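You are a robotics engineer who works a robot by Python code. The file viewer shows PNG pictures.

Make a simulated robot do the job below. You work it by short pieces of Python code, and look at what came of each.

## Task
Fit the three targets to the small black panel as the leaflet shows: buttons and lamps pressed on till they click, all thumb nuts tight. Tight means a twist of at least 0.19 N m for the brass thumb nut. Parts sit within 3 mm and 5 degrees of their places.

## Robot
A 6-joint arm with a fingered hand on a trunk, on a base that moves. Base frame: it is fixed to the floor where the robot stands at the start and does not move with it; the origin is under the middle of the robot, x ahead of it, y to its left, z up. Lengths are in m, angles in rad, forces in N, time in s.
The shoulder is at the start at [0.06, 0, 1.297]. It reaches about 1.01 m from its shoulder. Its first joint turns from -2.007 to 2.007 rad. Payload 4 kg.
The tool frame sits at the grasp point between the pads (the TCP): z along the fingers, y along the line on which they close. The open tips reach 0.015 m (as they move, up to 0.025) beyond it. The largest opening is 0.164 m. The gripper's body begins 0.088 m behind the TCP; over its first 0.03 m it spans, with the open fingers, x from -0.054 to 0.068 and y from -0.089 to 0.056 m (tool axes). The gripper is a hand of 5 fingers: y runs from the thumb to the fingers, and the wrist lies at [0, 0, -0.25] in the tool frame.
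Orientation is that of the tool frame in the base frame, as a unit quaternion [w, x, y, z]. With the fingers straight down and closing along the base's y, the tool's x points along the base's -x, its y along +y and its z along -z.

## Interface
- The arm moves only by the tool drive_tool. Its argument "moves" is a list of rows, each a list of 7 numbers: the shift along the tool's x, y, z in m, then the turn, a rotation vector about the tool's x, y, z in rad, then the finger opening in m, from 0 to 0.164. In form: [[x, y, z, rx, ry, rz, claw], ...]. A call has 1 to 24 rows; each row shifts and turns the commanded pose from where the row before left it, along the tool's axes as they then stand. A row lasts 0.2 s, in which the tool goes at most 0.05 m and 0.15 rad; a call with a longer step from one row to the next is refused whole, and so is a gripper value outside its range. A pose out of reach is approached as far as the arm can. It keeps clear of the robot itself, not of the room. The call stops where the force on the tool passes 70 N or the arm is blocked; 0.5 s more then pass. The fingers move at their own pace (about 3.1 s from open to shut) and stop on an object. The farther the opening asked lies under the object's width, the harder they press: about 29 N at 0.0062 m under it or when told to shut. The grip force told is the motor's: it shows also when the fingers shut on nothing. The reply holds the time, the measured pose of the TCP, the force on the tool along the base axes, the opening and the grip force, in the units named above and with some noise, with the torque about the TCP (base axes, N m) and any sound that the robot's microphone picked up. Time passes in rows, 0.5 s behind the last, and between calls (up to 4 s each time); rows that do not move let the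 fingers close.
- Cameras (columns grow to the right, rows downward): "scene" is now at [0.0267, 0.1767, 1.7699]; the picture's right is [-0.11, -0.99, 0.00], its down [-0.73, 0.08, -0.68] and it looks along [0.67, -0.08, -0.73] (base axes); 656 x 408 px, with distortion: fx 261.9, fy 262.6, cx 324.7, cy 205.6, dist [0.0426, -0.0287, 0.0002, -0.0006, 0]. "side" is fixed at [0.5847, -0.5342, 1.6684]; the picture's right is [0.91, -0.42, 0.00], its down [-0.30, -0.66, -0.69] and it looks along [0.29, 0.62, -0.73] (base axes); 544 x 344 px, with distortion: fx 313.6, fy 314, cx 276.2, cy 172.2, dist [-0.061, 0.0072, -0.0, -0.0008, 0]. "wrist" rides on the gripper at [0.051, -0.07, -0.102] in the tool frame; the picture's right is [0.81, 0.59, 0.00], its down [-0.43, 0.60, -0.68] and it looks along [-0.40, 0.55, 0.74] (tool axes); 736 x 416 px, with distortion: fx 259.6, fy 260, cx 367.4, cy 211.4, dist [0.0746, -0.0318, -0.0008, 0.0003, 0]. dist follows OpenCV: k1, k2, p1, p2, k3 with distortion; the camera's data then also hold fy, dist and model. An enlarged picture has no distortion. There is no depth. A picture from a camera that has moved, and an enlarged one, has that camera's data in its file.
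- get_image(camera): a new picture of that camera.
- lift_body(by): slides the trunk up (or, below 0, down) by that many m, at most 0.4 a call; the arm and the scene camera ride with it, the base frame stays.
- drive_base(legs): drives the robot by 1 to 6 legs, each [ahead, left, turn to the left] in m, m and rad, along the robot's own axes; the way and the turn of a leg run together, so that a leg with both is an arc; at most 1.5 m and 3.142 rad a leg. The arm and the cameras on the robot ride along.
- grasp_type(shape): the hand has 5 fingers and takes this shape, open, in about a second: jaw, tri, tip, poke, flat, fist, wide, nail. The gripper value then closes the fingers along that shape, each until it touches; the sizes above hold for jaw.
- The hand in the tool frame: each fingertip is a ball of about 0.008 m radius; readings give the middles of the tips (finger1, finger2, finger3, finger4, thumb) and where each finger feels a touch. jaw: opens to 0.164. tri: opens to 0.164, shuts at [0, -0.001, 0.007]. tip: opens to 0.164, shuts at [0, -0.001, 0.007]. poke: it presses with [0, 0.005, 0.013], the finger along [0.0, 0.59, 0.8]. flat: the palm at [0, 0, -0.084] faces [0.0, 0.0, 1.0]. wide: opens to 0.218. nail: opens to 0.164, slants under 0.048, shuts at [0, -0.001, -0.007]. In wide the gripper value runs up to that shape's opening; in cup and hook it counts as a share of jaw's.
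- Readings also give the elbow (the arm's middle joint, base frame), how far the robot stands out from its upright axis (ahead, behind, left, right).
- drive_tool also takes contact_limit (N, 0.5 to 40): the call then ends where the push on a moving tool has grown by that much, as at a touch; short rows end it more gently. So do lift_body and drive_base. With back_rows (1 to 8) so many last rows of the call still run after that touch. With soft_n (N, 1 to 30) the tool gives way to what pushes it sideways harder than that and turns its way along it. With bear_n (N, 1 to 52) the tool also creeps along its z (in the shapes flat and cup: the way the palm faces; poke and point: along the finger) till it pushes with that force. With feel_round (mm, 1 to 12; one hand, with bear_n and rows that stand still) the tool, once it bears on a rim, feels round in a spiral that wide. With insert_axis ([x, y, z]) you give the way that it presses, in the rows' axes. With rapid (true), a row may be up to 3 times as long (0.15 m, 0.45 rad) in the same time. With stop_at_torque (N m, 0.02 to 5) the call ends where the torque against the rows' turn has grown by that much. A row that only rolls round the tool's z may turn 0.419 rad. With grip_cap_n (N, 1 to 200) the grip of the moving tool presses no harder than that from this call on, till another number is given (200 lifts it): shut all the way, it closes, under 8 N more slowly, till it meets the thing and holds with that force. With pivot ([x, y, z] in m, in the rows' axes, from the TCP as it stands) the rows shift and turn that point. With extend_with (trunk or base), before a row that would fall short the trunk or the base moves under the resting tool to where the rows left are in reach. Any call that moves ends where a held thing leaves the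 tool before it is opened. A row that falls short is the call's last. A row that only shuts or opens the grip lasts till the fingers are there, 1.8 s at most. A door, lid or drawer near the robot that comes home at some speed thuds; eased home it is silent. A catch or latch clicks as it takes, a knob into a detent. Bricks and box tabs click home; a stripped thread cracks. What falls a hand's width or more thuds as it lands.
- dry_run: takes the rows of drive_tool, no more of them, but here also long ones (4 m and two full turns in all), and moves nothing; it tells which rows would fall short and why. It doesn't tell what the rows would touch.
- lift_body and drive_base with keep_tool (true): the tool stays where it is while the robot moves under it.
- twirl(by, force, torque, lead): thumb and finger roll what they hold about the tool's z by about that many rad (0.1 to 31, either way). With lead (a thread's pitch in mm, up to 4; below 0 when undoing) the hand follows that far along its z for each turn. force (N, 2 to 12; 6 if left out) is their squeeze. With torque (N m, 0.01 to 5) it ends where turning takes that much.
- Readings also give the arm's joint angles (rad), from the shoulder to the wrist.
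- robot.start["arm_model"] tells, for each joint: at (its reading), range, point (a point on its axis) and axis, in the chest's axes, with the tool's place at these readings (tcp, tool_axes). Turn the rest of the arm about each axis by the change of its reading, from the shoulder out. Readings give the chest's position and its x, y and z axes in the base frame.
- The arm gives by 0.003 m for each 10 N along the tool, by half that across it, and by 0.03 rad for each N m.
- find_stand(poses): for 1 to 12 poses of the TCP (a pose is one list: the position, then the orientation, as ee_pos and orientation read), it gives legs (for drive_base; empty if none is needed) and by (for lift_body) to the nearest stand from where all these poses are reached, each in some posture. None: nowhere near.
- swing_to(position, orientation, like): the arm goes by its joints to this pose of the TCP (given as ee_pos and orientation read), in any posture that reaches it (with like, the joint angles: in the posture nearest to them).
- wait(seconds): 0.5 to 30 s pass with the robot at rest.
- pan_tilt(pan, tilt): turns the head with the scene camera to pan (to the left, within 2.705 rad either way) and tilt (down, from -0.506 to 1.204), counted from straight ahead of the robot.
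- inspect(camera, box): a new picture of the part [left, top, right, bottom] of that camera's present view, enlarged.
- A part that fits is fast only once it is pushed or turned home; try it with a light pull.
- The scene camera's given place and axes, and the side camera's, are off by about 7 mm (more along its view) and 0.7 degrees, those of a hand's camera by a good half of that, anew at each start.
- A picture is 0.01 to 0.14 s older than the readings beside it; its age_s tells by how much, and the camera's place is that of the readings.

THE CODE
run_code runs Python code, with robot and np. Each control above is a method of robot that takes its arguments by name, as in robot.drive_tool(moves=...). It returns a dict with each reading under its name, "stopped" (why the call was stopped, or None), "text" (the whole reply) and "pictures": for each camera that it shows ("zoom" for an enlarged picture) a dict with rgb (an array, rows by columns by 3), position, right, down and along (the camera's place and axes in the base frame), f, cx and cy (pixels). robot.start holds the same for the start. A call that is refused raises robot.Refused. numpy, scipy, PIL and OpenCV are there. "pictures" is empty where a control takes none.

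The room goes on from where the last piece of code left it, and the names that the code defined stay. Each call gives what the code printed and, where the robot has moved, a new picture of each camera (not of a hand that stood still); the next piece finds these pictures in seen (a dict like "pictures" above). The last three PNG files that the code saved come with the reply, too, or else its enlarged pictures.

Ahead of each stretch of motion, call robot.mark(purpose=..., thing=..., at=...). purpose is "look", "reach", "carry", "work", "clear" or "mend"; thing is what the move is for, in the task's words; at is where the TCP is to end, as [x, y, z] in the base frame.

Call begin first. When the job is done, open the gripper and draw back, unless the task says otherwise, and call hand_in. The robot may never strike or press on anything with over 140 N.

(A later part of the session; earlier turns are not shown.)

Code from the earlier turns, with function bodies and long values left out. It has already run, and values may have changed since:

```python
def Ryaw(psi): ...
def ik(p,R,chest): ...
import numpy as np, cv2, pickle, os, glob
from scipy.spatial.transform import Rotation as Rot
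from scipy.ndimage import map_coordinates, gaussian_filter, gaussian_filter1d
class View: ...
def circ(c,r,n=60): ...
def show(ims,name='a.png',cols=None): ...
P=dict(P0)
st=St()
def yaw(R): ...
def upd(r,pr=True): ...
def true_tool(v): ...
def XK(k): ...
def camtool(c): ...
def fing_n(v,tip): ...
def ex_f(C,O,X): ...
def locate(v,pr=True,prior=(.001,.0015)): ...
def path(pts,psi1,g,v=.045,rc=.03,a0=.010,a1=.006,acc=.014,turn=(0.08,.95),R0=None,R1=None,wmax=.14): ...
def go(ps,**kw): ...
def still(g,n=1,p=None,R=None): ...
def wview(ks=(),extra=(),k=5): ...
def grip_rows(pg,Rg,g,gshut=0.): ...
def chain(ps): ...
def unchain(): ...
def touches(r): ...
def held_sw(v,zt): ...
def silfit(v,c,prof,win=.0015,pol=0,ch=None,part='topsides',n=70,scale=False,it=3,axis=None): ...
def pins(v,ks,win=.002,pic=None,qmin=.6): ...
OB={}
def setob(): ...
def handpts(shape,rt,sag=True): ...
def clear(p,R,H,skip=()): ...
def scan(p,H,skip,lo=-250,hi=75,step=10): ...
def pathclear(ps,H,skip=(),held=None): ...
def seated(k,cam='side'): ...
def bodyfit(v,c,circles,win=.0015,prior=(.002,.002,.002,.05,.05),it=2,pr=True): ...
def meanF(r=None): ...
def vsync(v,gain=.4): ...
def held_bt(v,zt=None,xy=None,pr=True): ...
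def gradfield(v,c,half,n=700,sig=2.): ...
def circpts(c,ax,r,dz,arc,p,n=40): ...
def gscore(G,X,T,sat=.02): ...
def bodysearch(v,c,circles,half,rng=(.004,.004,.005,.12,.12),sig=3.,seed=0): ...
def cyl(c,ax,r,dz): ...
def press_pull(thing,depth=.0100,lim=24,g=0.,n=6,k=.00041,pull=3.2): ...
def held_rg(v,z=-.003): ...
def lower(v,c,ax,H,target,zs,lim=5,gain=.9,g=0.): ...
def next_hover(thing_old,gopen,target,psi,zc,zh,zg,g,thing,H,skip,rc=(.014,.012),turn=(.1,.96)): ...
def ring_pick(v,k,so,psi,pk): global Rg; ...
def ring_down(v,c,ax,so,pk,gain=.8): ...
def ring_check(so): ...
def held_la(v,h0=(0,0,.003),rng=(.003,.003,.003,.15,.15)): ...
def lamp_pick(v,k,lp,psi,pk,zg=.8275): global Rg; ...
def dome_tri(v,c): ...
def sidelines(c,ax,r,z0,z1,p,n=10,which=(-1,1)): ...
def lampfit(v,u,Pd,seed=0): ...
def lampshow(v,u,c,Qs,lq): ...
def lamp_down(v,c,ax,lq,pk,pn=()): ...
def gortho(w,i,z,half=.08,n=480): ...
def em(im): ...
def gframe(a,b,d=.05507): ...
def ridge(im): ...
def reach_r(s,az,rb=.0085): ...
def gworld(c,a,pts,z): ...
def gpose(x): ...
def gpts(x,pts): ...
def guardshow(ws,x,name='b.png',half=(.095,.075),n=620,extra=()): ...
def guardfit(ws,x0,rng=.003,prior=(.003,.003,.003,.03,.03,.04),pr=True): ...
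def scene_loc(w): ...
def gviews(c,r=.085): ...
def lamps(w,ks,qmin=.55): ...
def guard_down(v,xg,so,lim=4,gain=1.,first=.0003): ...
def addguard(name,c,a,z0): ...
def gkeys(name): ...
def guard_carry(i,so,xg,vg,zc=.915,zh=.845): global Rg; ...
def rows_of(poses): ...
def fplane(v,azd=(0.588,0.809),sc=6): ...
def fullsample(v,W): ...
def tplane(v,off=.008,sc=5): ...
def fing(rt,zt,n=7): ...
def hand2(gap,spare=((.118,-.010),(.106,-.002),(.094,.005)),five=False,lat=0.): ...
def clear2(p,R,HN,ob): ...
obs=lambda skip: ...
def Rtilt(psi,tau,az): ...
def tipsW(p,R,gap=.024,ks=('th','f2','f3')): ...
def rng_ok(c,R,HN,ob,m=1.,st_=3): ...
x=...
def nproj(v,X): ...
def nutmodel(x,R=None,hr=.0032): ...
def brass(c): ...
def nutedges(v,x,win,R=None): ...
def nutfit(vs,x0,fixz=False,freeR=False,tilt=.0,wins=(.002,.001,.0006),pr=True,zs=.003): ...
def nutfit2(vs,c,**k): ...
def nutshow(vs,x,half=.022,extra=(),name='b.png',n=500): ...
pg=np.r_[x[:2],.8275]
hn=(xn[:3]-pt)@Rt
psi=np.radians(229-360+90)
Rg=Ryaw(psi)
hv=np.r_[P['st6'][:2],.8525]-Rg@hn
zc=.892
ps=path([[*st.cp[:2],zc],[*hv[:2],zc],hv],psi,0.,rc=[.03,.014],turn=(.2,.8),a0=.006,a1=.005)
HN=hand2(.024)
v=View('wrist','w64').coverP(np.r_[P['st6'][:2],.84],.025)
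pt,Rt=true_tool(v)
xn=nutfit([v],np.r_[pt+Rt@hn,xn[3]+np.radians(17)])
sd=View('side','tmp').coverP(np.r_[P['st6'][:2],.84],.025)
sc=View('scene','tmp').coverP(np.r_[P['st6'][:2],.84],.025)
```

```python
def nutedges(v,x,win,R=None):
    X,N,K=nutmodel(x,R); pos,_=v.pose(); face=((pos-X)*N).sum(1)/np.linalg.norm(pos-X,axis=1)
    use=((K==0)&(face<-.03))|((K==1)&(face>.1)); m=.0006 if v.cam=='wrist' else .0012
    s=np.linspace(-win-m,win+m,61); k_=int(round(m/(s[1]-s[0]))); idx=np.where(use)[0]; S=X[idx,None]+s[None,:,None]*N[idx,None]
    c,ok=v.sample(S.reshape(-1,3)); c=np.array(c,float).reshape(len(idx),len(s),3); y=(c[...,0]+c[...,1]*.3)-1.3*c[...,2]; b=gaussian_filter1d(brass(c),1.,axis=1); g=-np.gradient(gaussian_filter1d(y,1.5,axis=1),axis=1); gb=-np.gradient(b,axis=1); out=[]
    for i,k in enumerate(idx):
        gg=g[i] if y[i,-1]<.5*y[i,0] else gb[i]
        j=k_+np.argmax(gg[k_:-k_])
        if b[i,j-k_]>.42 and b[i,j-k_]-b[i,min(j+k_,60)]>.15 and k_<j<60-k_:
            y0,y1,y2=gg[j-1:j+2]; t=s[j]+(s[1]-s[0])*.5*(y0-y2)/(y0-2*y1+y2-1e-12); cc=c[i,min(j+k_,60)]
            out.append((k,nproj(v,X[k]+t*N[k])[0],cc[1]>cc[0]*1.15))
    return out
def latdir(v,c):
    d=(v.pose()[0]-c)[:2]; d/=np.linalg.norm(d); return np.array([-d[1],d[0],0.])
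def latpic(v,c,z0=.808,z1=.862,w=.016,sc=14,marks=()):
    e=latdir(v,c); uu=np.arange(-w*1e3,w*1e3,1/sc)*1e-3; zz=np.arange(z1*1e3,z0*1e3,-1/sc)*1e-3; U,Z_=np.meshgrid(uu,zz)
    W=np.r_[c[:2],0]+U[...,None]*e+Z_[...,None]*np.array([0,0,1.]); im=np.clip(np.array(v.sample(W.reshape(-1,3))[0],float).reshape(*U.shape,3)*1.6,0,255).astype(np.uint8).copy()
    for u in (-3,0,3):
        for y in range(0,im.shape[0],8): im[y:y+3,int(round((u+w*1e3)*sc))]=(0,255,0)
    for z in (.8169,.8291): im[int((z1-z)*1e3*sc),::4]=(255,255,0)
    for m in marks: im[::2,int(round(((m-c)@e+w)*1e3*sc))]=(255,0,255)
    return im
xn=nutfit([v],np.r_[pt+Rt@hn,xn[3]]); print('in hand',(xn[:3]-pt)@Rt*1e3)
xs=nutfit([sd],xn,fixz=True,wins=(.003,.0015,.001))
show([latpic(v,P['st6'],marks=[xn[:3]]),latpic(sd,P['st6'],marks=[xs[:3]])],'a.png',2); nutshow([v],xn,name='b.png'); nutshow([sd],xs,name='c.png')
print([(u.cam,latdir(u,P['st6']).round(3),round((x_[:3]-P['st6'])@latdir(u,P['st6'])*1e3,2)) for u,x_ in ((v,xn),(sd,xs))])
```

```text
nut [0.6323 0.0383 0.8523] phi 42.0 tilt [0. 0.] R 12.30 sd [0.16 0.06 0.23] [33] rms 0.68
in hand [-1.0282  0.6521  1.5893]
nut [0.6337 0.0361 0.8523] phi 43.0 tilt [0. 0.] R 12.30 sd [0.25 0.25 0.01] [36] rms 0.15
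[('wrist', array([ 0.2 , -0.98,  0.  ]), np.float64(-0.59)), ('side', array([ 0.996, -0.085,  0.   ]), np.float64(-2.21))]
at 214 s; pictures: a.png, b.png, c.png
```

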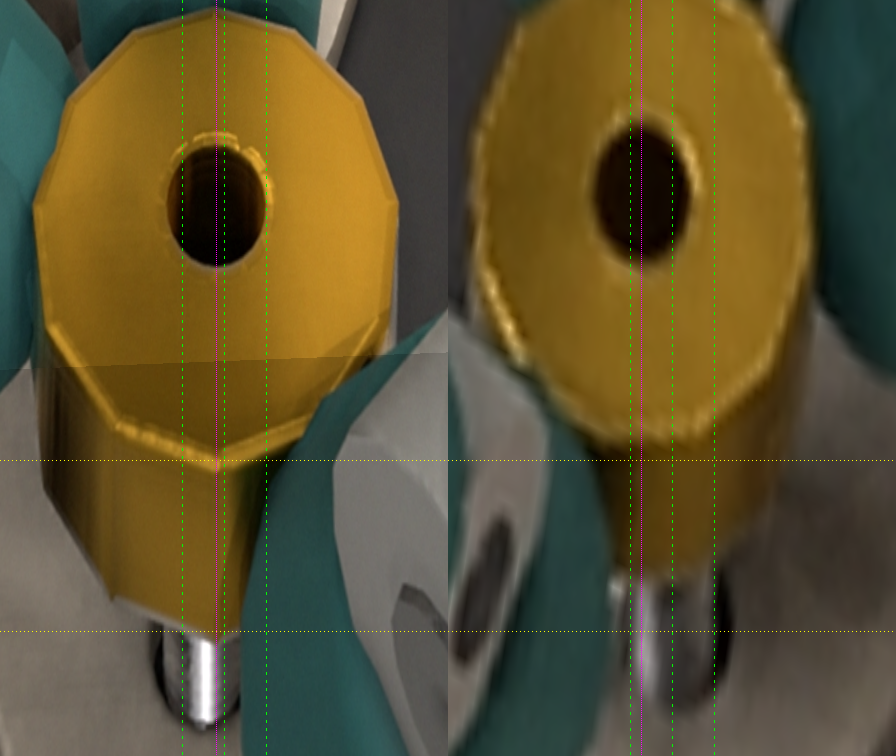

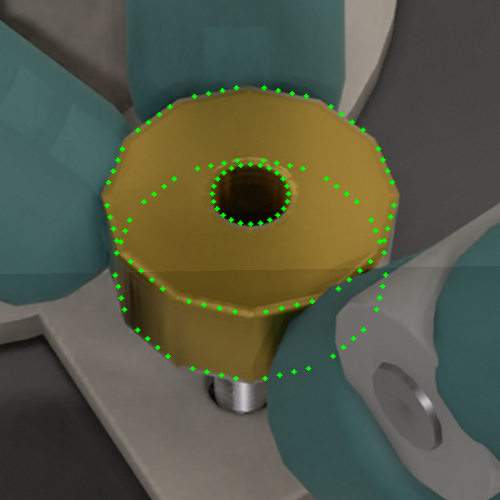

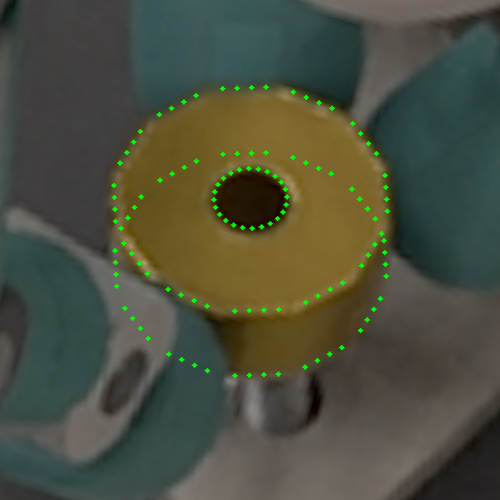

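```python
vsync(v); d=np.array([.0023,.0012,0]); p0=st.cp+d; print(st.cp)
robot.mark(purpose='carry',thing='thumb nut',at=(p0-[0,0,.008]).tolist())
r=go([(p0-[0,0,z],st.cR,0.) for z in (.001,.003,.005,.007,.009,.011,.013,.015)],contact_limit=3)
def nutlook(s,z,phi,name='a.png',side=True):
    global v,sd,xn,xs
    v=View('wrist','tmp').coverP(np.r_[P[s][:2],z-.010],.022); pt,Rt=true_tool(v)
    xn=nutfit2([v],np.r_[(pt+Rt@hn)[:2] if z is None else P[s][:2],z],wins=(.003,.0015,.0007)); print('in hand',((xn[:3]-pt)@Rt*1e3).round(1))
    ims=[latpic(v,P[s],marks=[xn[:3]])]
    if side:
        sd=View('side','tmp').coverP(np.r_[P[s][:2],z-.008],.025)
        try: xs=nutfit([sd],np.r_[P[s][:2],xn[2:]],fixz=True,wins=(.003,.0015,.001)); ims.append(latpic(sd,P[s],marks=[xs[:3]])); print('lat',[(u.cam,round((x_[:3]-P[s])@latdir(u,P[s])*1e3,2)) for u,x_ in ((v,xn),(sd,xs))])
        except Exception as e: print('side',e); ims.append(latpic(sd,P[s]))
    show(ims,name,2)
nutlook('st6',st.p[2]-.002,0)
```

```text
[0.6311 0.0385 0.8539]
t 215.9 p [0.6347 0.0388 0.8387] yaw -41.0 tilt [3.6 0.2] ee-p [ 0.8  0.9 -0.5] F [-1.1, -2.1, -0.3] T [0.01, -0.05, -0.05] gap 0.0198 gf 10.6 | touch: [-, [0.0063, 0.0091, 0.006], [-0.0095, 0.0101, 0.0064], -, [-0.0014, -0.0115, 0.0072]] ; joints allow a turn about the tool's z of: [4.363, -1.745]
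nut [0.6356 0.038  0.8374] phi 10.1 tilt [0. 0.] R 12.30 sd [0.16 0.06 0.24] [33] rms 0.71
in hand [-1.2 -0.   1.3]
nut [0.6365 0.0383 0.8374] phi 7.4 tilt [0. 0.] R 12.30 sd [0.28 0.24 0.01] [35] rms 0.21
lat [('wrist', np.float64(0.35)), ('side', np.float64(0.48))]
at 216 s; pictures: scene, wrist, side, a.png
```

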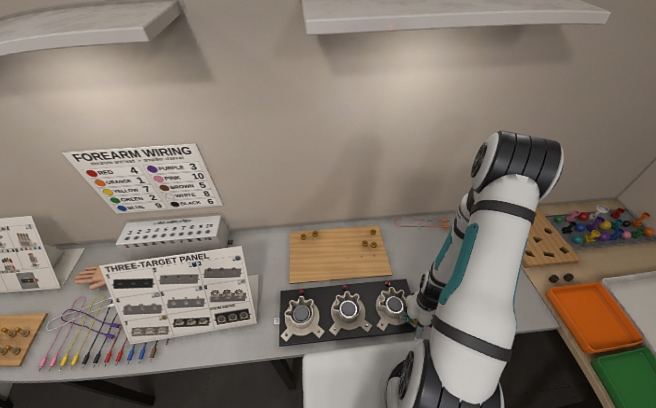

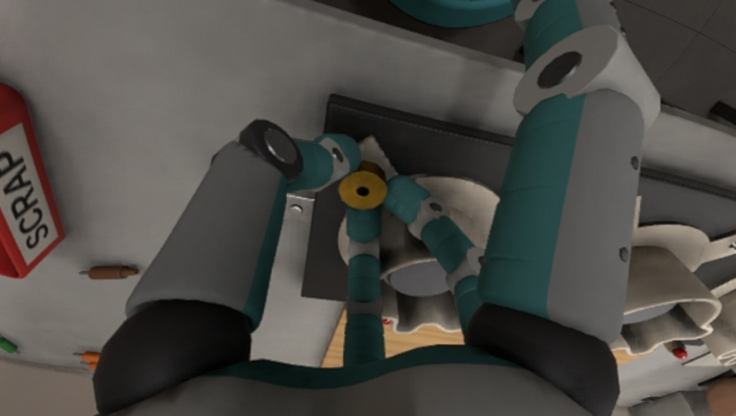

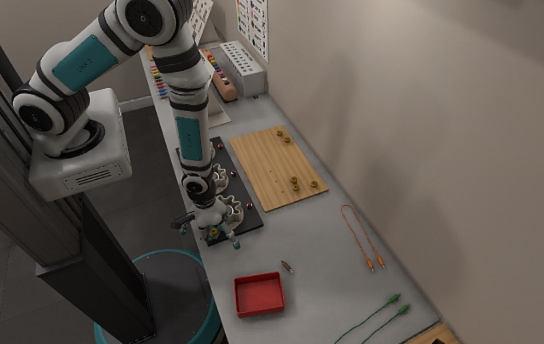

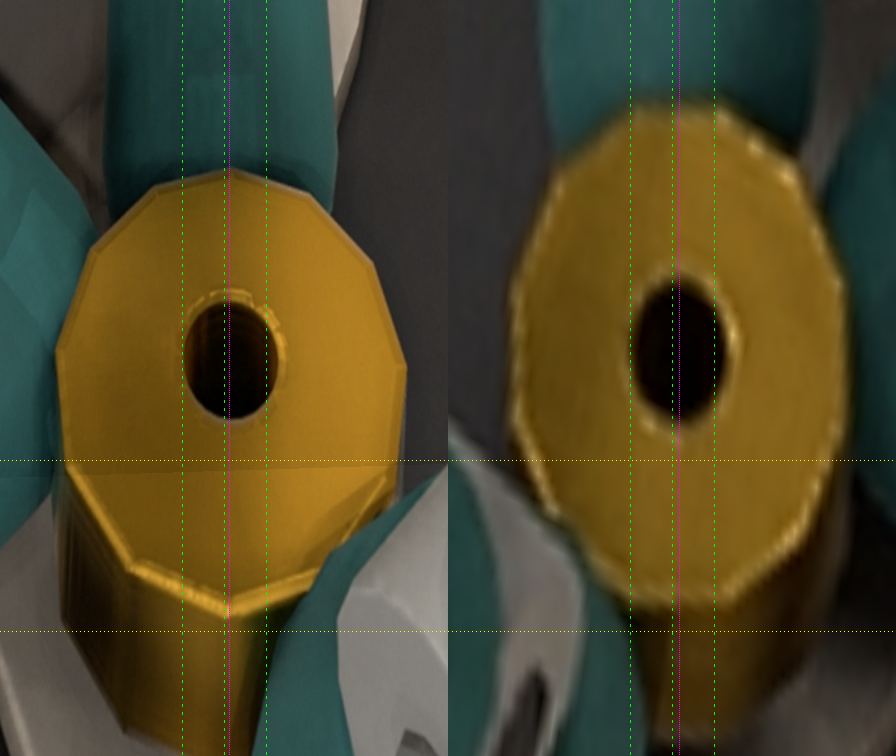

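```python
vsync(v); Rg=Rot.from_euler('z',np.radians(224-270)-yaw(st.R)).as_matrix()@st.cR; p0=st.cp.copy()
robot.mark(purpose='carry',thing='thumb nut',at=(p0-[0,0,.004]).tolist())
r=go([(p0-[0,0,z],Rg,0.) for z in (.0005,.0015,.0025,.0035,.0045,.0055,.0065,.0075)],contact_limit=4)
nutlook('st6',st.p[2]-.002,0)
```

```text
t 217.1 p [0.6361 0.0402 0.8375] yaw -45.9 tilt [1.2 1.2] ee-p [-2.2 -0.7 -0.6] F [-0.8, -2.8, -1.4] T [-0.01, 0.04, 0.03] gap 0.0196 gf 9.6 | touch: [-, [0.0069, 0.0096, 0.006], [-0.0083, 0.01, 0.0063], -, [-0.0007, -0.0117, 0.0073]] ; joints allow a turn about the tool's z of: [4.363, -1.745] ; stopped in row 3: the force on the tool changed by as much as was asked; the commanded pose now lies on the row's line, as far along as the tool got
nut [0.6366 0.0392 0.8362] phi 7.1 tilt [0. 0.] R 12.30 sd [0.15 0.05 0.19] [33] rms 0.52
in hand [-1.  -0.3  1.3]
nut [0.6358 0.0378 0.8362] phi 7.7 tilt [0. 0.] R 12.30 sd [0.24 0.26 0.01] [35] rms 0.13
lat [('wrist', np.float64(-0.75)), ('side', np.float64(-0.27))]
at 217 s; pictures: scene, wrist, side, a.png
```

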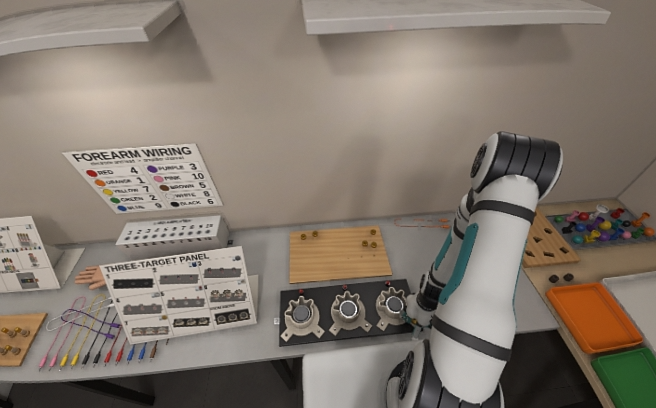

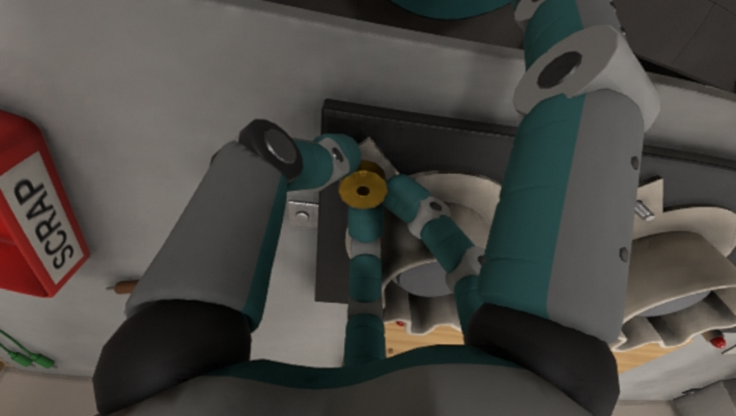

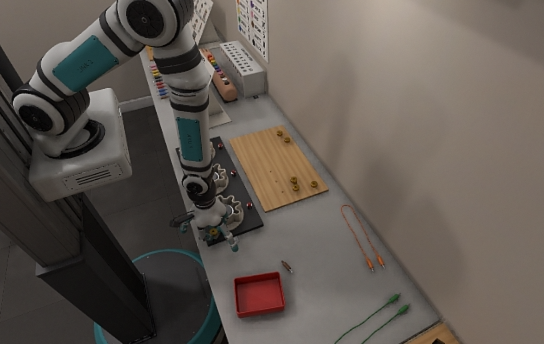

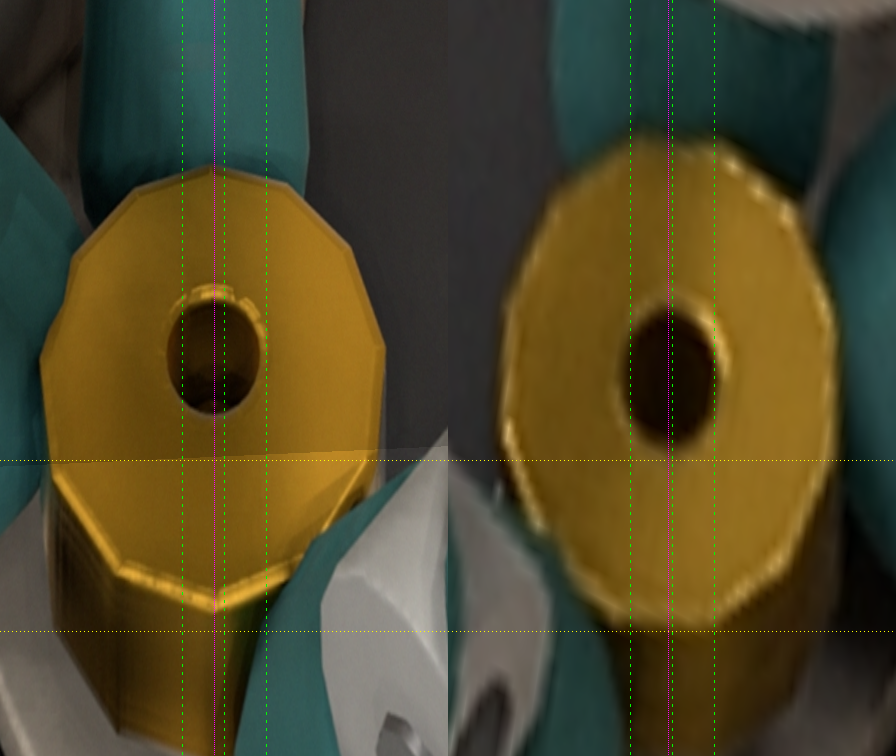

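```python
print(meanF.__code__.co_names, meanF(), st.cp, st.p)
p1=st.cp+np.array([-.0003,-.0009,0])
r=go([(p1,st.cR,0.)]*5,bear_n=3); print(r['text'][-420:])
nutlook('st6',st.p[2]-.002,0)
```

```text
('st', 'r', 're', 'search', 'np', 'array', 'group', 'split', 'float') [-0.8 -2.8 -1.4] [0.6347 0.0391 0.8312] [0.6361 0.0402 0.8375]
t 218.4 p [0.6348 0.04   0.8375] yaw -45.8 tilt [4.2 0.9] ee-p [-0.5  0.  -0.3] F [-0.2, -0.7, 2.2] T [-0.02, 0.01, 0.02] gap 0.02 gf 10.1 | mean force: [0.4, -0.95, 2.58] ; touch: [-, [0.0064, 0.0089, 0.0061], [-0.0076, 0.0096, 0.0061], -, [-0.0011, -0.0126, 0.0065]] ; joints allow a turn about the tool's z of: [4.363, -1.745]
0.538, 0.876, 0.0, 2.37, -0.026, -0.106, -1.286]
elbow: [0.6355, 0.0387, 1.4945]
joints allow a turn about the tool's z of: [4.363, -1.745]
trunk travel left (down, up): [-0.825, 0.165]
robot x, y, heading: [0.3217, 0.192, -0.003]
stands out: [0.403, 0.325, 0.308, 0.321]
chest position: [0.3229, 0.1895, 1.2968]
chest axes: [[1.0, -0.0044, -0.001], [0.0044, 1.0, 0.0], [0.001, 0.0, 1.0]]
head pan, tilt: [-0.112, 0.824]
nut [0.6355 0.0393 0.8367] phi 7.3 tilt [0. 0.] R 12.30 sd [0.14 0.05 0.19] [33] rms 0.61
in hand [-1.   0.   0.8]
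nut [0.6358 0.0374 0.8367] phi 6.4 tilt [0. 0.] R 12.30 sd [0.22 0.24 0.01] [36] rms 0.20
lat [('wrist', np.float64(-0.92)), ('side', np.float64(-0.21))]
at 218 s; pictures: scene, wrist, side, a.png
```

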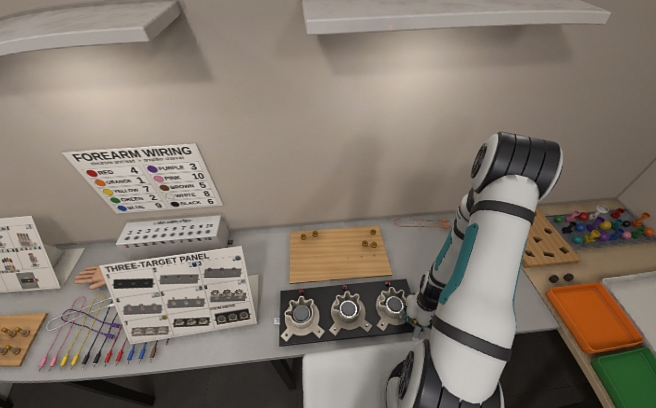

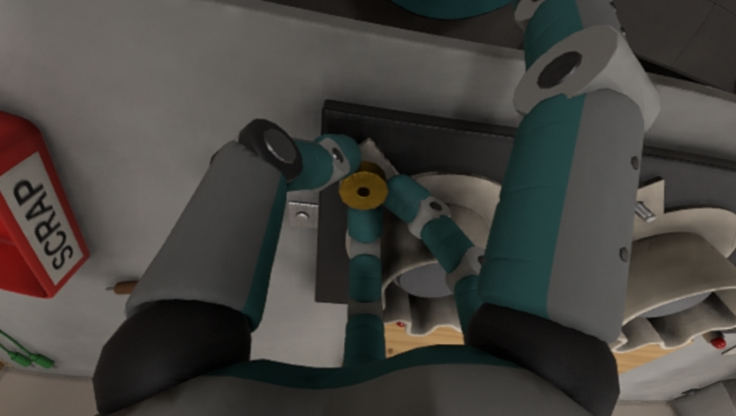

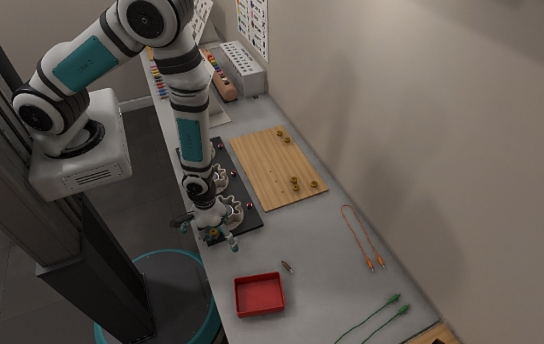

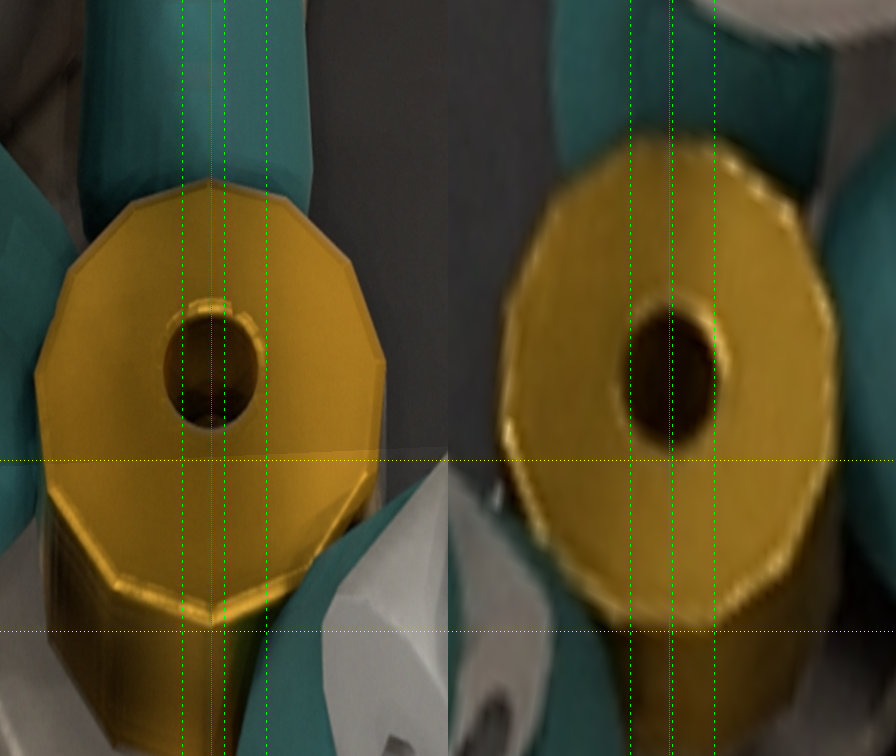

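```python
vsync(v)
robot.mark(purpose='work',thing='thumb nut',at=(st.p-[0,0,.004]).tolist())
r=robot.twirl(by=0.1,force=6,torque=0.25,lead=1.0); upd(r); print(r['text'])
nutlook('st6',.836,0)
```

```text
t 223.7 p [0.633  0.0398 0.836 ] yaw -51.6 tilt [2.2 6.5] ee-p [ 0.2 -0.6  0.8] F [-3.8, -1.9, 1.1] T [0.08, -0.14, 0.15] gap 0.0283 gf 0.1 | mean force: [-1.74, -1.58, 1.18] ; touch: [-, [0.0251, 0.046, -0.0231], -, -, -] ; fingers rolled: 0.105 ; strokes: 1
clock: 223.7
ee_pos: [0.6332, 0.0392, 0.8368]
orientation: [0.0, 0.436, 0.9, 0.002]
force: [-3.8, -1.9, 1.1]
mean force: [-1.74, -1.58, 1.18]
torque: [0.08, -0.14, 0.15]
finger_gap: 0.0283
grasp_force: 0.1
shape: tip
fingertips: [[0.0907, -0.03, 0.0041], [0.0132, 0.0179, 0.0064], [-0.0127, 0.0195, 0.0067], [-0.0902, -0.0291, 0.0045], [0.0, -0.0219, 0.0072]]
touch: [-, [0.0251, 0.046, -0.0231], -, -, -]
joint angles: [0.541, 0.878, 0.0, 2.372, -0.047, -0.108, -1.169]
elbow: [0.6346, 0.0384, 1.4963]
trunk travel left (down, up): [-0.825, 0.165]
robot x, y, heading: [0.3216, 0.1919, -0.003]
stands out: [0.402, 0.325, 0.308, 0.321]
chest position: [0.3225, 0.1891, 1.2968]
chest axes: [[1.0, -0.0044, -0.0007], [0.0044, 1.0, 0.0002], [0.0007, -0.0002, 1.0]]
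head pan, tilt: [-0.112, 0.824]
fingers rolled: 0.105
strokes: 1
nut [0.6354 0.0394 0.8359] phi 4.5 tilt [0. 0.] R 12.30 sd [0.12 0.03 0.17] [40] rms 0.48
in hand [-1.8  1.6  0.1]
nut [0.636  0.038  0.8359] phi 4.8 tilt [0. 0.] R 12.30 sd [0.17 0.19 0.01] [42] rms 0.22
lat [('wrist', np.float64(-0.93)), ('side', np.float64(-0.03))]
at 224 s; pictures: scene, wrist, side, a.png
```

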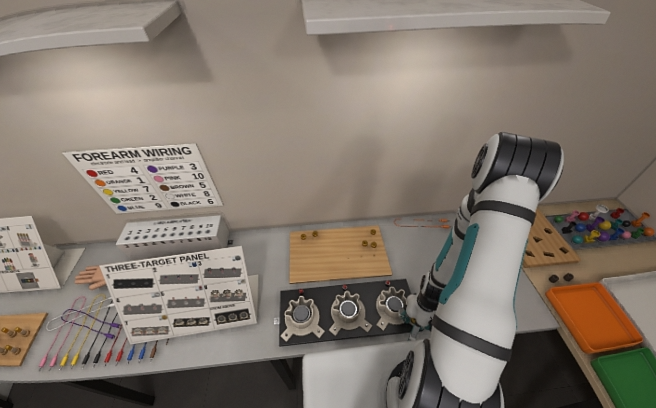

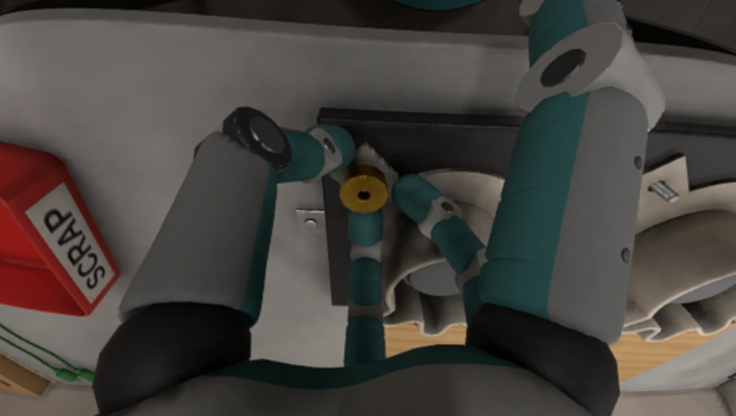

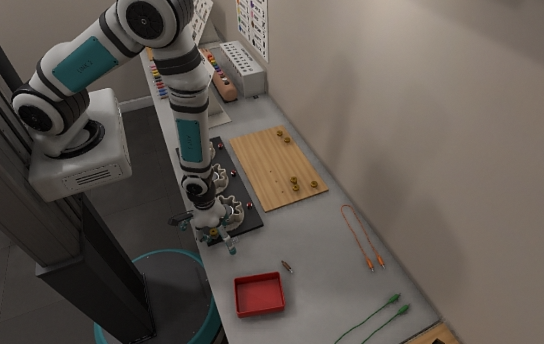

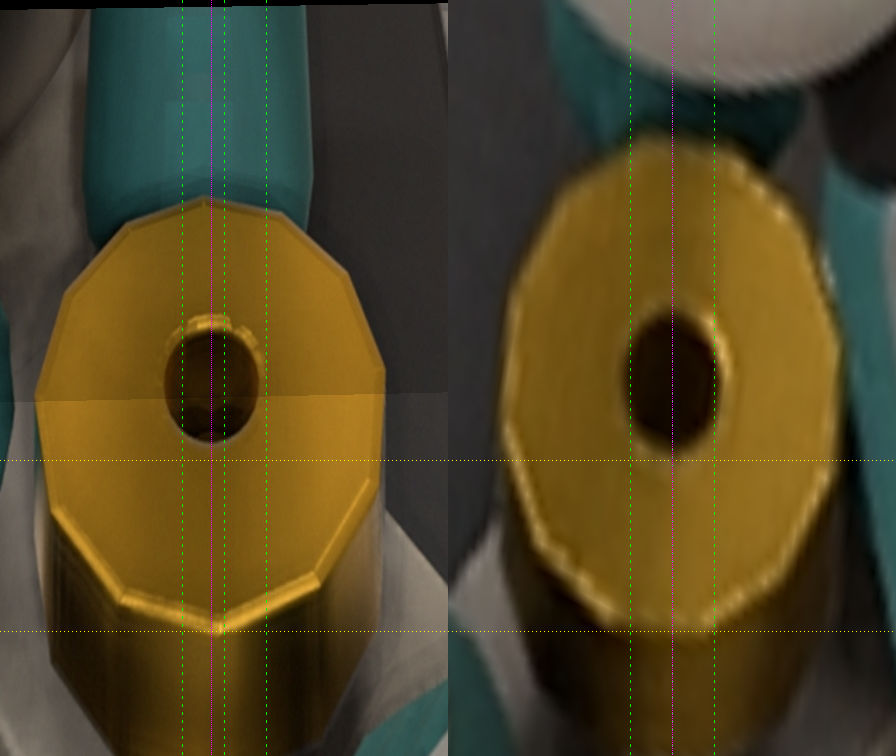

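```python
print('model at touch',clear2(st.p,st.R,hand2(.0283,spare=((.095,.004),)),obs(['st6'])))
OB['in_st6']=(*P['st6'][:2],.0123,.836)
for s in ['st5','st4','st3','st2','st1']:
    ob=obs([s]); out=[]
    for T in (list(range(198,219,3)) if s in('st5','st3','st1') else list(range(147,166,3))):
        R=Ryaw(np.radians(T+90)); out.append((T,)+tuple(float(clear2(np.r_[P[s][:2],zt-.0025+.0062],R,hand2(g_),ob)[0]) for zt,g_ in ((.836,.024),(.836,.029),(.840,.029))))
    print(s,out)
ob={k:x for k,x in OB.items()}
for n in ['n6','n4','n3','n2','n1']:
    o2={k:x for k,x in ob.items() if k!=n}
    print(n,[(T,float(clear2(np.r_[P[n][:2],.828],Ryaw(np.radians(T+90)),hand2(.036),o2)[0])) for T in range(135,240,10)])
```

```text
model at touch (np.float64(0.4), 'f2', 'igd3')
st5 [(198, -4.2, -4.2, -3.4), (201, -2.9, -2.9, -2.2), (204, -2.2, -2.2, 0.2), (207, 0.5, -1.3, 1.1), (210, -1.1, -1.1, -0.5), (213, -5.1, -5.1, -4.6), (216, -8.6, -8.6, -8.2)]
st4 [(147, -2.9, -2.9, -2.3), (150, 1.2, 1.2, 1.7), (153, 2.7, 1.8, 3.1), (156, 0.9, -0.0, 1.5), (159, -0.7, -1.6, -0.0), (162, -2.1, -3.3, -1.5), (165, -3.2, -4.8, -2.9)]
st3 [(198, -1.1, -2.2, -0.5), (201, 0.1, -1.7, 0.7), (204, 0.2, -1.7, 0.7), (207, 0.5, -1.3, 1.1), (210, -1.2, -1.2, -0.7), (213, -5.3, -5.3, -4.7), (216, -8.8, -8.8, -8.2)]
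st2 [(147, -3.8, -3.8, -3.3), (150, 0.2, 0.2, 0.8), (153, 2.5, 1.7, 2.9), (156, 0.7, -0.2, 1.3), (159, -0.9, -1.9, -0.3), (162, -2.3, -3.6, -1.9), (165, -3.6, -5.1, -3.3)]
st1 [(198, -1.6, -2.7, -1.1), (201, -1.0, -2.6, -0.3), (204, -0.9, -2.6, -0.2), (207, -0.5, -2.2, 0.1), (210, -2.0, -2.0, -1.5), (213, -6.1, -6.1, -5.5), (216, -9.5, -9.5, -8.9)]
n6 [(135, 20.3), (145, 20.4), (155, 16.8), (165, 15.0), (175, 15.1), (185, 17.3), (195, 8.6), (205, -0.3), (215, -0.6), (225, 7.9), (235, 6.1)]
n4 [(135, 14.8), (145, 16.2), (155, 14.0), (165, 10.7), (175, 6.0), (185, 1.1), (195, -3.6), (205, -7.4), (215, -7.9), (225, -7.9), (235, -5.5)]
n3 [(135, -2.1), (145, 2.7), (155, 6.3), (165, 8.6), (175, 16.6), (185, 11.4), (195, 0.6), (205, 6.3), (215, 4.0), (225, -0.8), (235, -5.3)]
n2 [(135, 13.4), (145, 18.6), (155, 23.8), (165, 19.9), (175, 19.1), (185, 22.0), (195, 20.7), (205, 15.6), (215, 10.5), (225, 6.3), (235, 3.6)]
n1 [(135, 2.7), (145, 3.6), (155, 6.3), (165, 10.5), (175, 15.5), (185, 20.7), (195, 22.1), (205, 19.1), (215, 19.9), (225, 23.9), (235, 18.7)]
at 224 s; pictures: none, as the robot has not moved
```

```python
def Rn(T,rel,tau): return Rtilt(np.radians(T+90),np.radians(tau),np.radians(T+rel))
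for s,Ts,rels in [('st5',(202,204,206,208),(-60,-45,-30)),('st1',(202,204,206,208),(-60,-45,-30)),('st4',(152,154,156),(60,80,100))]:
    ob=obs([s])
    for tau in (5,):
        for rel in rels:
            print(s,tau,rel,[(T,)+tuple(float(clear2(np.r_[P[s][:2],zt-.0032]-Rn(T,rel,tau)@[0,0,.0062],Rn(T,rel,tau),hand2(.028),ob)[0]) for zt in (.836,.839)) for T in Ts])
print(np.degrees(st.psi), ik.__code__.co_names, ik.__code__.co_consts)
tests={'st5':(np.r_[P['st5'][:2],.84],Rn(205,-45,5)),'st5h':(np.r_[P['st5'][:2],.89],Rn(205,-45,5)),'st4':(np.r_[P['st4'][:2],.84],Rn(154,80,5)),'st4h':(np.r_[P['st4'][:2],.89],Rn(154,80,5)),'st5t':(np.r_[P['st5'][:2],.835],Rn(204,-50,11)),'st5th':(np.r_[P['st5'][:2],.88],Rn(204,-50,11)),'n2':(np.r_[P['n2'][:2],.827],Rn(154,80,5)),'n1':(np.r_[P['n1'][:2],.827],Rn(205,-45,5))}
for Hh in (1.297,1.34,1.36,1.38,1.40):
    print(Hh,{k:(ik(p,R,np.array([.3216,.192,Hh]))) for k,(p,R) in tests.items()}.__repr__()[:900] if Hh==1.297 else '')
```

```text
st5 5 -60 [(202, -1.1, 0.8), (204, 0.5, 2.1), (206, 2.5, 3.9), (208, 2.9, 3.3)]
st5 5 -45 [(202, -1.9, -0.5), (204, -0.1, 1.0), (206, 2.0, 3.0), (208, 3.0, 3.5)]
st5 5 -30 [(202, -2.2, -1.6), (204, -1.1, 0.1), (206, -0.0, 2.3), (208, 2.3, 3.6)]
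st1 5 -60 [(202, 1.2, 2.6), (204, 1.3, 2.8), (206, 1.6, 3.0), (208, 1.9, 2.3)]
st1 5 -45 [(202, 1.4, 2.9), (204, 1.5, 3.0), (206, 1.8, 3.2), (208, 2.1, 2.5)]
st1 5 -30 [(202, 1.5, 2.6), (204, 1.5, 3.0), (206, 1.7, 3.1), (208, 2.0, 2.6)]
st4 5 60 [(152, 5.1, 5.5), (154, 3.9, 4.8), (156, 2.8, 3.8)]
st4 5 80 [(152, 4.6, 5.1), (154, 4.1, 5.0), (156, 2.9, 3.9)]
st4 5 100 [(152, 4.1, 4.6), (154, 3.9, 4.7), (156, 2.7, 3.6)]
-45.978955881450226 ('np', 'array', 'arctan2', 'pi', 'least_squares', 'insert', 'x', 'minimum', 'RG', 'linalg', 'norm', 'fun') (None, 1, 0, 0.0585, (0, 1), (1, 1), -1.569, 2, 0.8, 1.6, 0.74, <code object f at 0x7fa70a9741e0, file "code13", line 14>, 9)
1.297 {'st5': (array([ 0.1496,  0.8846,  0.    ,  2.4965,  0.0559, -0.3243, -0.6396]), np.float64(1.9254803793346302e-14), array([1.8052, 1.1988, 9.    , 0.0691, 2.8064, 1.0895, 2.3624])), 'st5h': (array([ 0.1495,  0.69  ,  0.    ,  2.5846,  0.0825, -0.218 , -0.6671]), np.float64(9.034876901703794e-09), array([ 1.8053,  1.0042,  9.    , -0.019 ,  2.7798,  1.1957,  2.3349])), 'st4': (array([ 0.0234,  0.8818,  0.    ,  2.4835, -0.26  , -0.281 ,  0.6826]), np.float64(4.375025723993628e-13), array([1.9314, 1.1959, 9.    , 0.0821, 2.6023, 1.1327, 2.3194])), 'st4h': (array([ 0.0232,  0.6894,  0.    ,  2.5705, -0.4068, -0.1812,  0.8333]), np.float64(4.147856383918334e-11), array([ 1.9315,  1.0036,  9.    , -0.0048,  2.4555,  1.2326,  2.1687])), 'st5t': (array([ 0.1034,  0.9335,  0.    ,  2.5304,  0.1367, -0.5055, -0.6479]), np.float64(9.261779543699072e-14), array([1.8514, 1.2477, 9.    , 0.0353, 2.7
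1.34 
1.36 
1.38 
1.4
at 224 s; pictures: none, as the robot has not moved
```

```python
tests={'st5':(np.r_[P['st5'][:2],.842],Rn(207,0,0)),'st5h':(np.r_[P['st5'][:2],.89],Rn(207,0,0)),'st4':(np.r_[P['st4'][:2],.842],Rn(153,0,0)),'st4h':(np.r_[P['st4'][:2],.89],Rn(153,0,0)),'n2':(np.r_[P['n2'][:2],.826],Rn(154,0,0)),'n1':(np.r_[P['n1'][:2],.826],Rn(205,0,0))}
for Hh in (1.33,1.347,1.36):
    print(Hh,{k:(round(float(o[1]),4),o[0][[3,5,6]].round(2).tolist(),round(float(o[2].min()),2)) for k,(p,R) in tests.items() for o in [ik(p,R,np.array([.3216,.192,Hh]))]})
```

```text
1.33 {'st5': (0.0, [2.39, -0.23, -0.64], 0.18), 'st5h': (0.0, [2.48, -0.15, -0.64], 0.09), 'st4': (0.0, [2.4, -0.23, 0.52], 0.17), 'st4h': (0.0, [2.49, -0.15, 0.52], 0.08), 'n2': (0.0, [0.77, 0.86, 0.68], 0.56), 'n1': (0.0, [0.72, 0.88, -0.13], 0.53)}
1.347 {'st5': (0.0, [2.35, -0.25, -0.64], 0.21), 'st5h': (0.0, [2.45, -0.18, -0.64], 0.12), 'st4': (0.0, [2.36, -0.26, 0.52], 0.21), 'st4h': (0.0, [2.46, -0.19, 0.52], 0.11), 'n2': (0.0, [0.7, 0.87, 0.68], 0.55), 'n1': (0.0, [0.65, 0.89, -0.13], 0.52)}
1.36 {'st5': (0.0, [2.33, -0.26, -0.64], 0.24), 'st5h': (0.0, [2.43, -0.2, -0.64], 0.14), 'st4': (0.0, [2.33, -0.27, 0.52], 0.23), 'st4h': (0.0, [2.43, -0.21, 0.52], 0.13), 'n2': (0.0, [0.65, 0.87, 0.68], 0.54), 'n1': (0.0, [0.59, 0.91, -0.13], 0.51)}
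at 224 s; pictures: none, as the robot has not moved
```

```python
def RT(T): return Ryaw(np.radians(T-270))
def sync():
    global v
    v=View('wrist','tmp'); vsync(v); return v
def pclear(ps,gaps,skip=(),spare=None):
    ob={k:x for k,x in OB.items() if k not in skip}; Hs=[hand2(g) if spare is None else hand2(g,spare=spare) for g in gaps]; out=[]; q=[(st.cp,st.cR,0)]+list(ps)
    for a,b in zip(q[:-1],q[1:]):
        for u in (.34,.67,1.):
            p=a[0]+(np.array(b[0])-a[0])*u; R=a[1]@Rot.from_rotvec(Rot.from_matrix(a[1].T@b[1]).as_rotvec()*u).as_matrix(); out+=[clear2(p,R,H,ob) for H in Hs]
    return min(out)
def nut_hover(n,T,z0=.889,g0=None):
    global v,xn
    hv=np.r_[P[n][:2],.847]; robot.mark(purpose='reach',thing='thumb nut',at=[*hv[:2],.828])
    pts=([[*st.cp[:2],z0]] if st.cp[2]<z0-.008 else [])+[[*hv[:2],.882],hv]
    ps=path(pts,np.radians(T-270),(lambda u:g0 if u<.1 else .036) if g0 else .036,rc=[.016,.014][-(len(pts)-1):],turn=(.14,.95)); pc=pclear(ps[1:],[.036]) if False else min(clear2(p,R,hand2(g),OB) for p,R,g in ps[1:]); print(len(ps),pc); assert pc[0]>3
    go(ps); v=View('wrist','tmp').coverP(np.r_[P[n][:2],.82],.02); xn=nutfit2([v],np.r_[P[n][:2],.8244],wins=(.004,.0015,.0007)); print('tcp',true_tool(v)[0].round(4)); nutshow([v],xn)
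robot.mark(purpose='clear',thing='thumb nut',at=(st.p+[0,0,.05]).tolist())
r=robot.lift_body(by=.05); upd(r); sync(); st.cR=st.R.copy(); st.g=.028; print(st.cp,np.degrees(st.psi))
nut_hover('n6',188)
```

```text
t 225.0 p [0.6347 0.0392 0.8852] yaw -52.0 tilt [0.8 0.1] ee-p [-0.6  0.8  0.7] F [0.0, -0.3, 0.1] T [0.02, -0.02, -0.01] gap 0.0286 gf 0.0 | 
[0.6347 0.0392 0.8852] -45.978955881450226
13 (np.float64(12.6), 'f2', 'igd3')
t 228.0 p [1.0271 0.0878 0.8484] yaw -81.7 tilt [0.8 0.8] ee-p [-0.8  0.5 -1.3] F [0.4, -0.9, 0.6] T [0.05, 0.02, -0.02] gap 0.0346 gf 0.1 | joints allow a turn about the tool's z of: [3.316, -2.618]
nut [1.0258 0.0873 0.8257] phi -0.6 tilt [0. 0.] R 12.30 sd [0.1  0.06 0.18] [38] rms 0.80
tcp [1.0271 0.0878 0.8484]
at 228 s; pictures: scene, wrist, side, b.png
```

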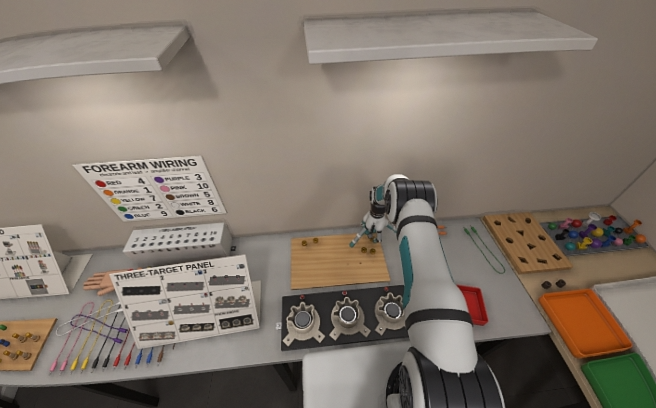

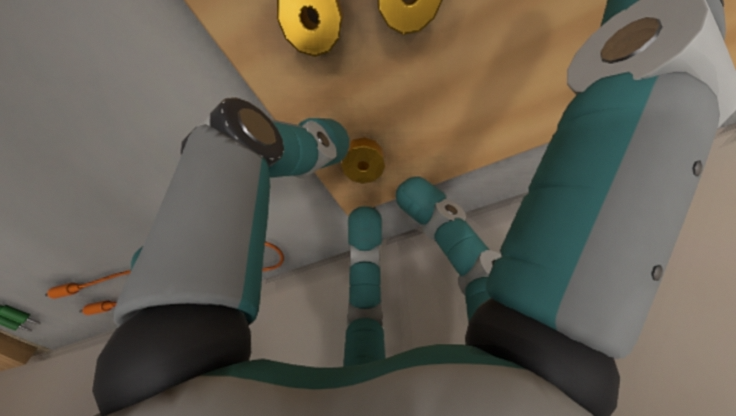

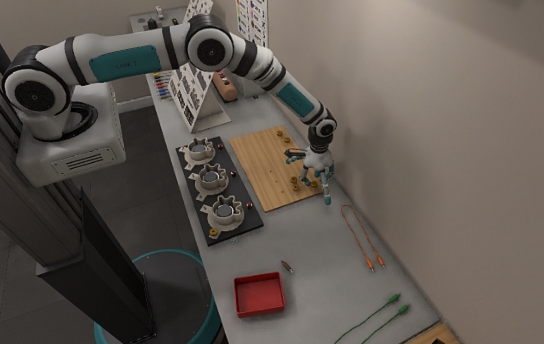

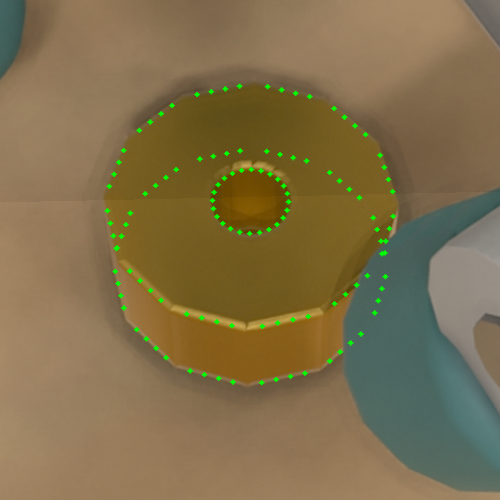

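```python
def nut_grip(n):
    global v,xn,hn,phr
    vsync(v); pg=np.r_[xn[:2],xn[2]+.0032]; robot.mark(purpose='reach',thing='thumb nut',at=pg.tolist())
    r=go(grip_rows(pg,Ryaw(st.psi),.036),grip_cap_n=10); assert .017<r['finger_gap']<.024
    v=View('wrist','tmp').coverP(np.r_[xn[:2],.82],.02); xn=nutfit([v],xn,wins=(.003,.001,.0006)); pt,Rt=true_tool(v); hn=(xn[:3]-pt)@Rt; phr=xn[3]-yaw(Rt); print('in hand',hn*1e3)
    OB.pop(n,None); OB['pg_'+n]=(*P[n][:2],.003,.815)
def nut_carry(s,T,zc=.889,zh=.854,via=()):
    Rg=RT(T); hv=np.r_[P[s][:2],zh]-Rg@np.r_[-.0003,.0003,hn[2]]
    robot.mark(purpose='carry',thing='thumb nut',at=(hv-[0,0,zh-.841]).tolist())
    ps=path([[*st.cp[:2],zc]]+[list(a) for a in via]+[[*hv[:2],zc],hv],np.radians(T-270),0.,rc=[.03]+[.05]*len(via)+[.014],turn=(.2,.75),a0=.006,a1=.005)
    pc=min(clear2(p,R,hand2(.024),OB) for p,R,g in ps[1:]); print(len(ps),pc); assert pc[0]>3
    go(ps); hoverlook(s)
def hoverlook(s):
    global v,sd,xn,xs,lat
    v=View('wrist','tmp').coverP(np.r_[P[s][:2],.838],.027); pt,Rt=true_tool(v); xn=nutfit([v],np.r_[pt+Rt@hn,phr+yaw(Rt)],wins=(.002,.001,.0006)); print('in hand',((xn[:3]-pt)@Rt*1e3).round(1))
    sd=View('side','tmp').coverP(np.r_[P[s][:2],.84],.025)
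    try: xs=nutfit([sd],xn,fixz=True,wins=(.003,.0015,.001))
    except Exception as e: print('side',e); xs=xn
    lat=[(x_[:3]-P[s])@latdir(u,P[s])*1e3 for u,x_ in ((v,xn),(sd,xs))]; print('nut lat',np.round(lat,2),[latdir(u,P[s])[:2].round(2) for u in (v,sd)])
    show([latpic(v,P[s],marks=[xn[:3]]),latpic(sd,P[s],marks=[xs[:3]])],'a.png',2)
nut_grip('n6'); nut_carry('st5',207)
```

```text
t 230.0 p [1.0248 0.0887 0.8271] yaw -81.8 tilt [1.2 1.8] ee-p [ 0.  -0.6 -0.6] F [-0.6, -0.3, -0.5] T [0.0, 0.01, 0.06] gap 0.0217 gf 10.2 | mean force: [0.21, 0.09, 0.37] ; touch: [-, [0.0069, 0.0077, 0.006], [-0.0078, 0.0101, 0.0064], -, [-0.0003, -0.0123, 0.0061]] ; joints allow a turn about the tool's z of: [3.316, -2.618]
nut [1.0244 0.0877 0.8256] phi 1.1 tilt [0. 0.] R 12.30 sd [0.15 0.09 0.24] [32] rms 0.96
in hand [-0.8572 -0.5097  1.559 ]
14 (np.float64(5.6), 'f4', 'igd3')
t 233.3 p [0.6382 0.15   0.853 ] yaw -62.8 tilt [-5.   1.8] ee-p [-0.4 -0.1  0.8] F [0.1, 0.9, 0.6] T [0.01, -0.01, -0.03] gap 0.0207 gf 9.8 | touch: [-, [0.0061, 0.0068, 0.0062], [-0.0087, 0.0104, 0.0056], -, [-0.0018, -0.0116, 0.0059]] ; joints allow a turn about the tool's z of: [3.665, -2.269]
nut [0.6409 0.1458 0.8485] phi 20.5 tilt [ 0. -0.] R 12.30 sd [0.19 0.06 0.29] [25] rms 0.84
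in hand [-4.9  0.5  4.5]
nut [0.6396 0.1482 0.8485] phi 20.0 tilt [ 0. -0.] R 12.30 sd [0.33 0.25 0.01] [25] rms 0.25
nut lat [1.96 1.98] [array([-0.19, -0.98]), array([ 1.  , -0.07])]
at 233 s; pictures: scene, wrist, side, a.png
```

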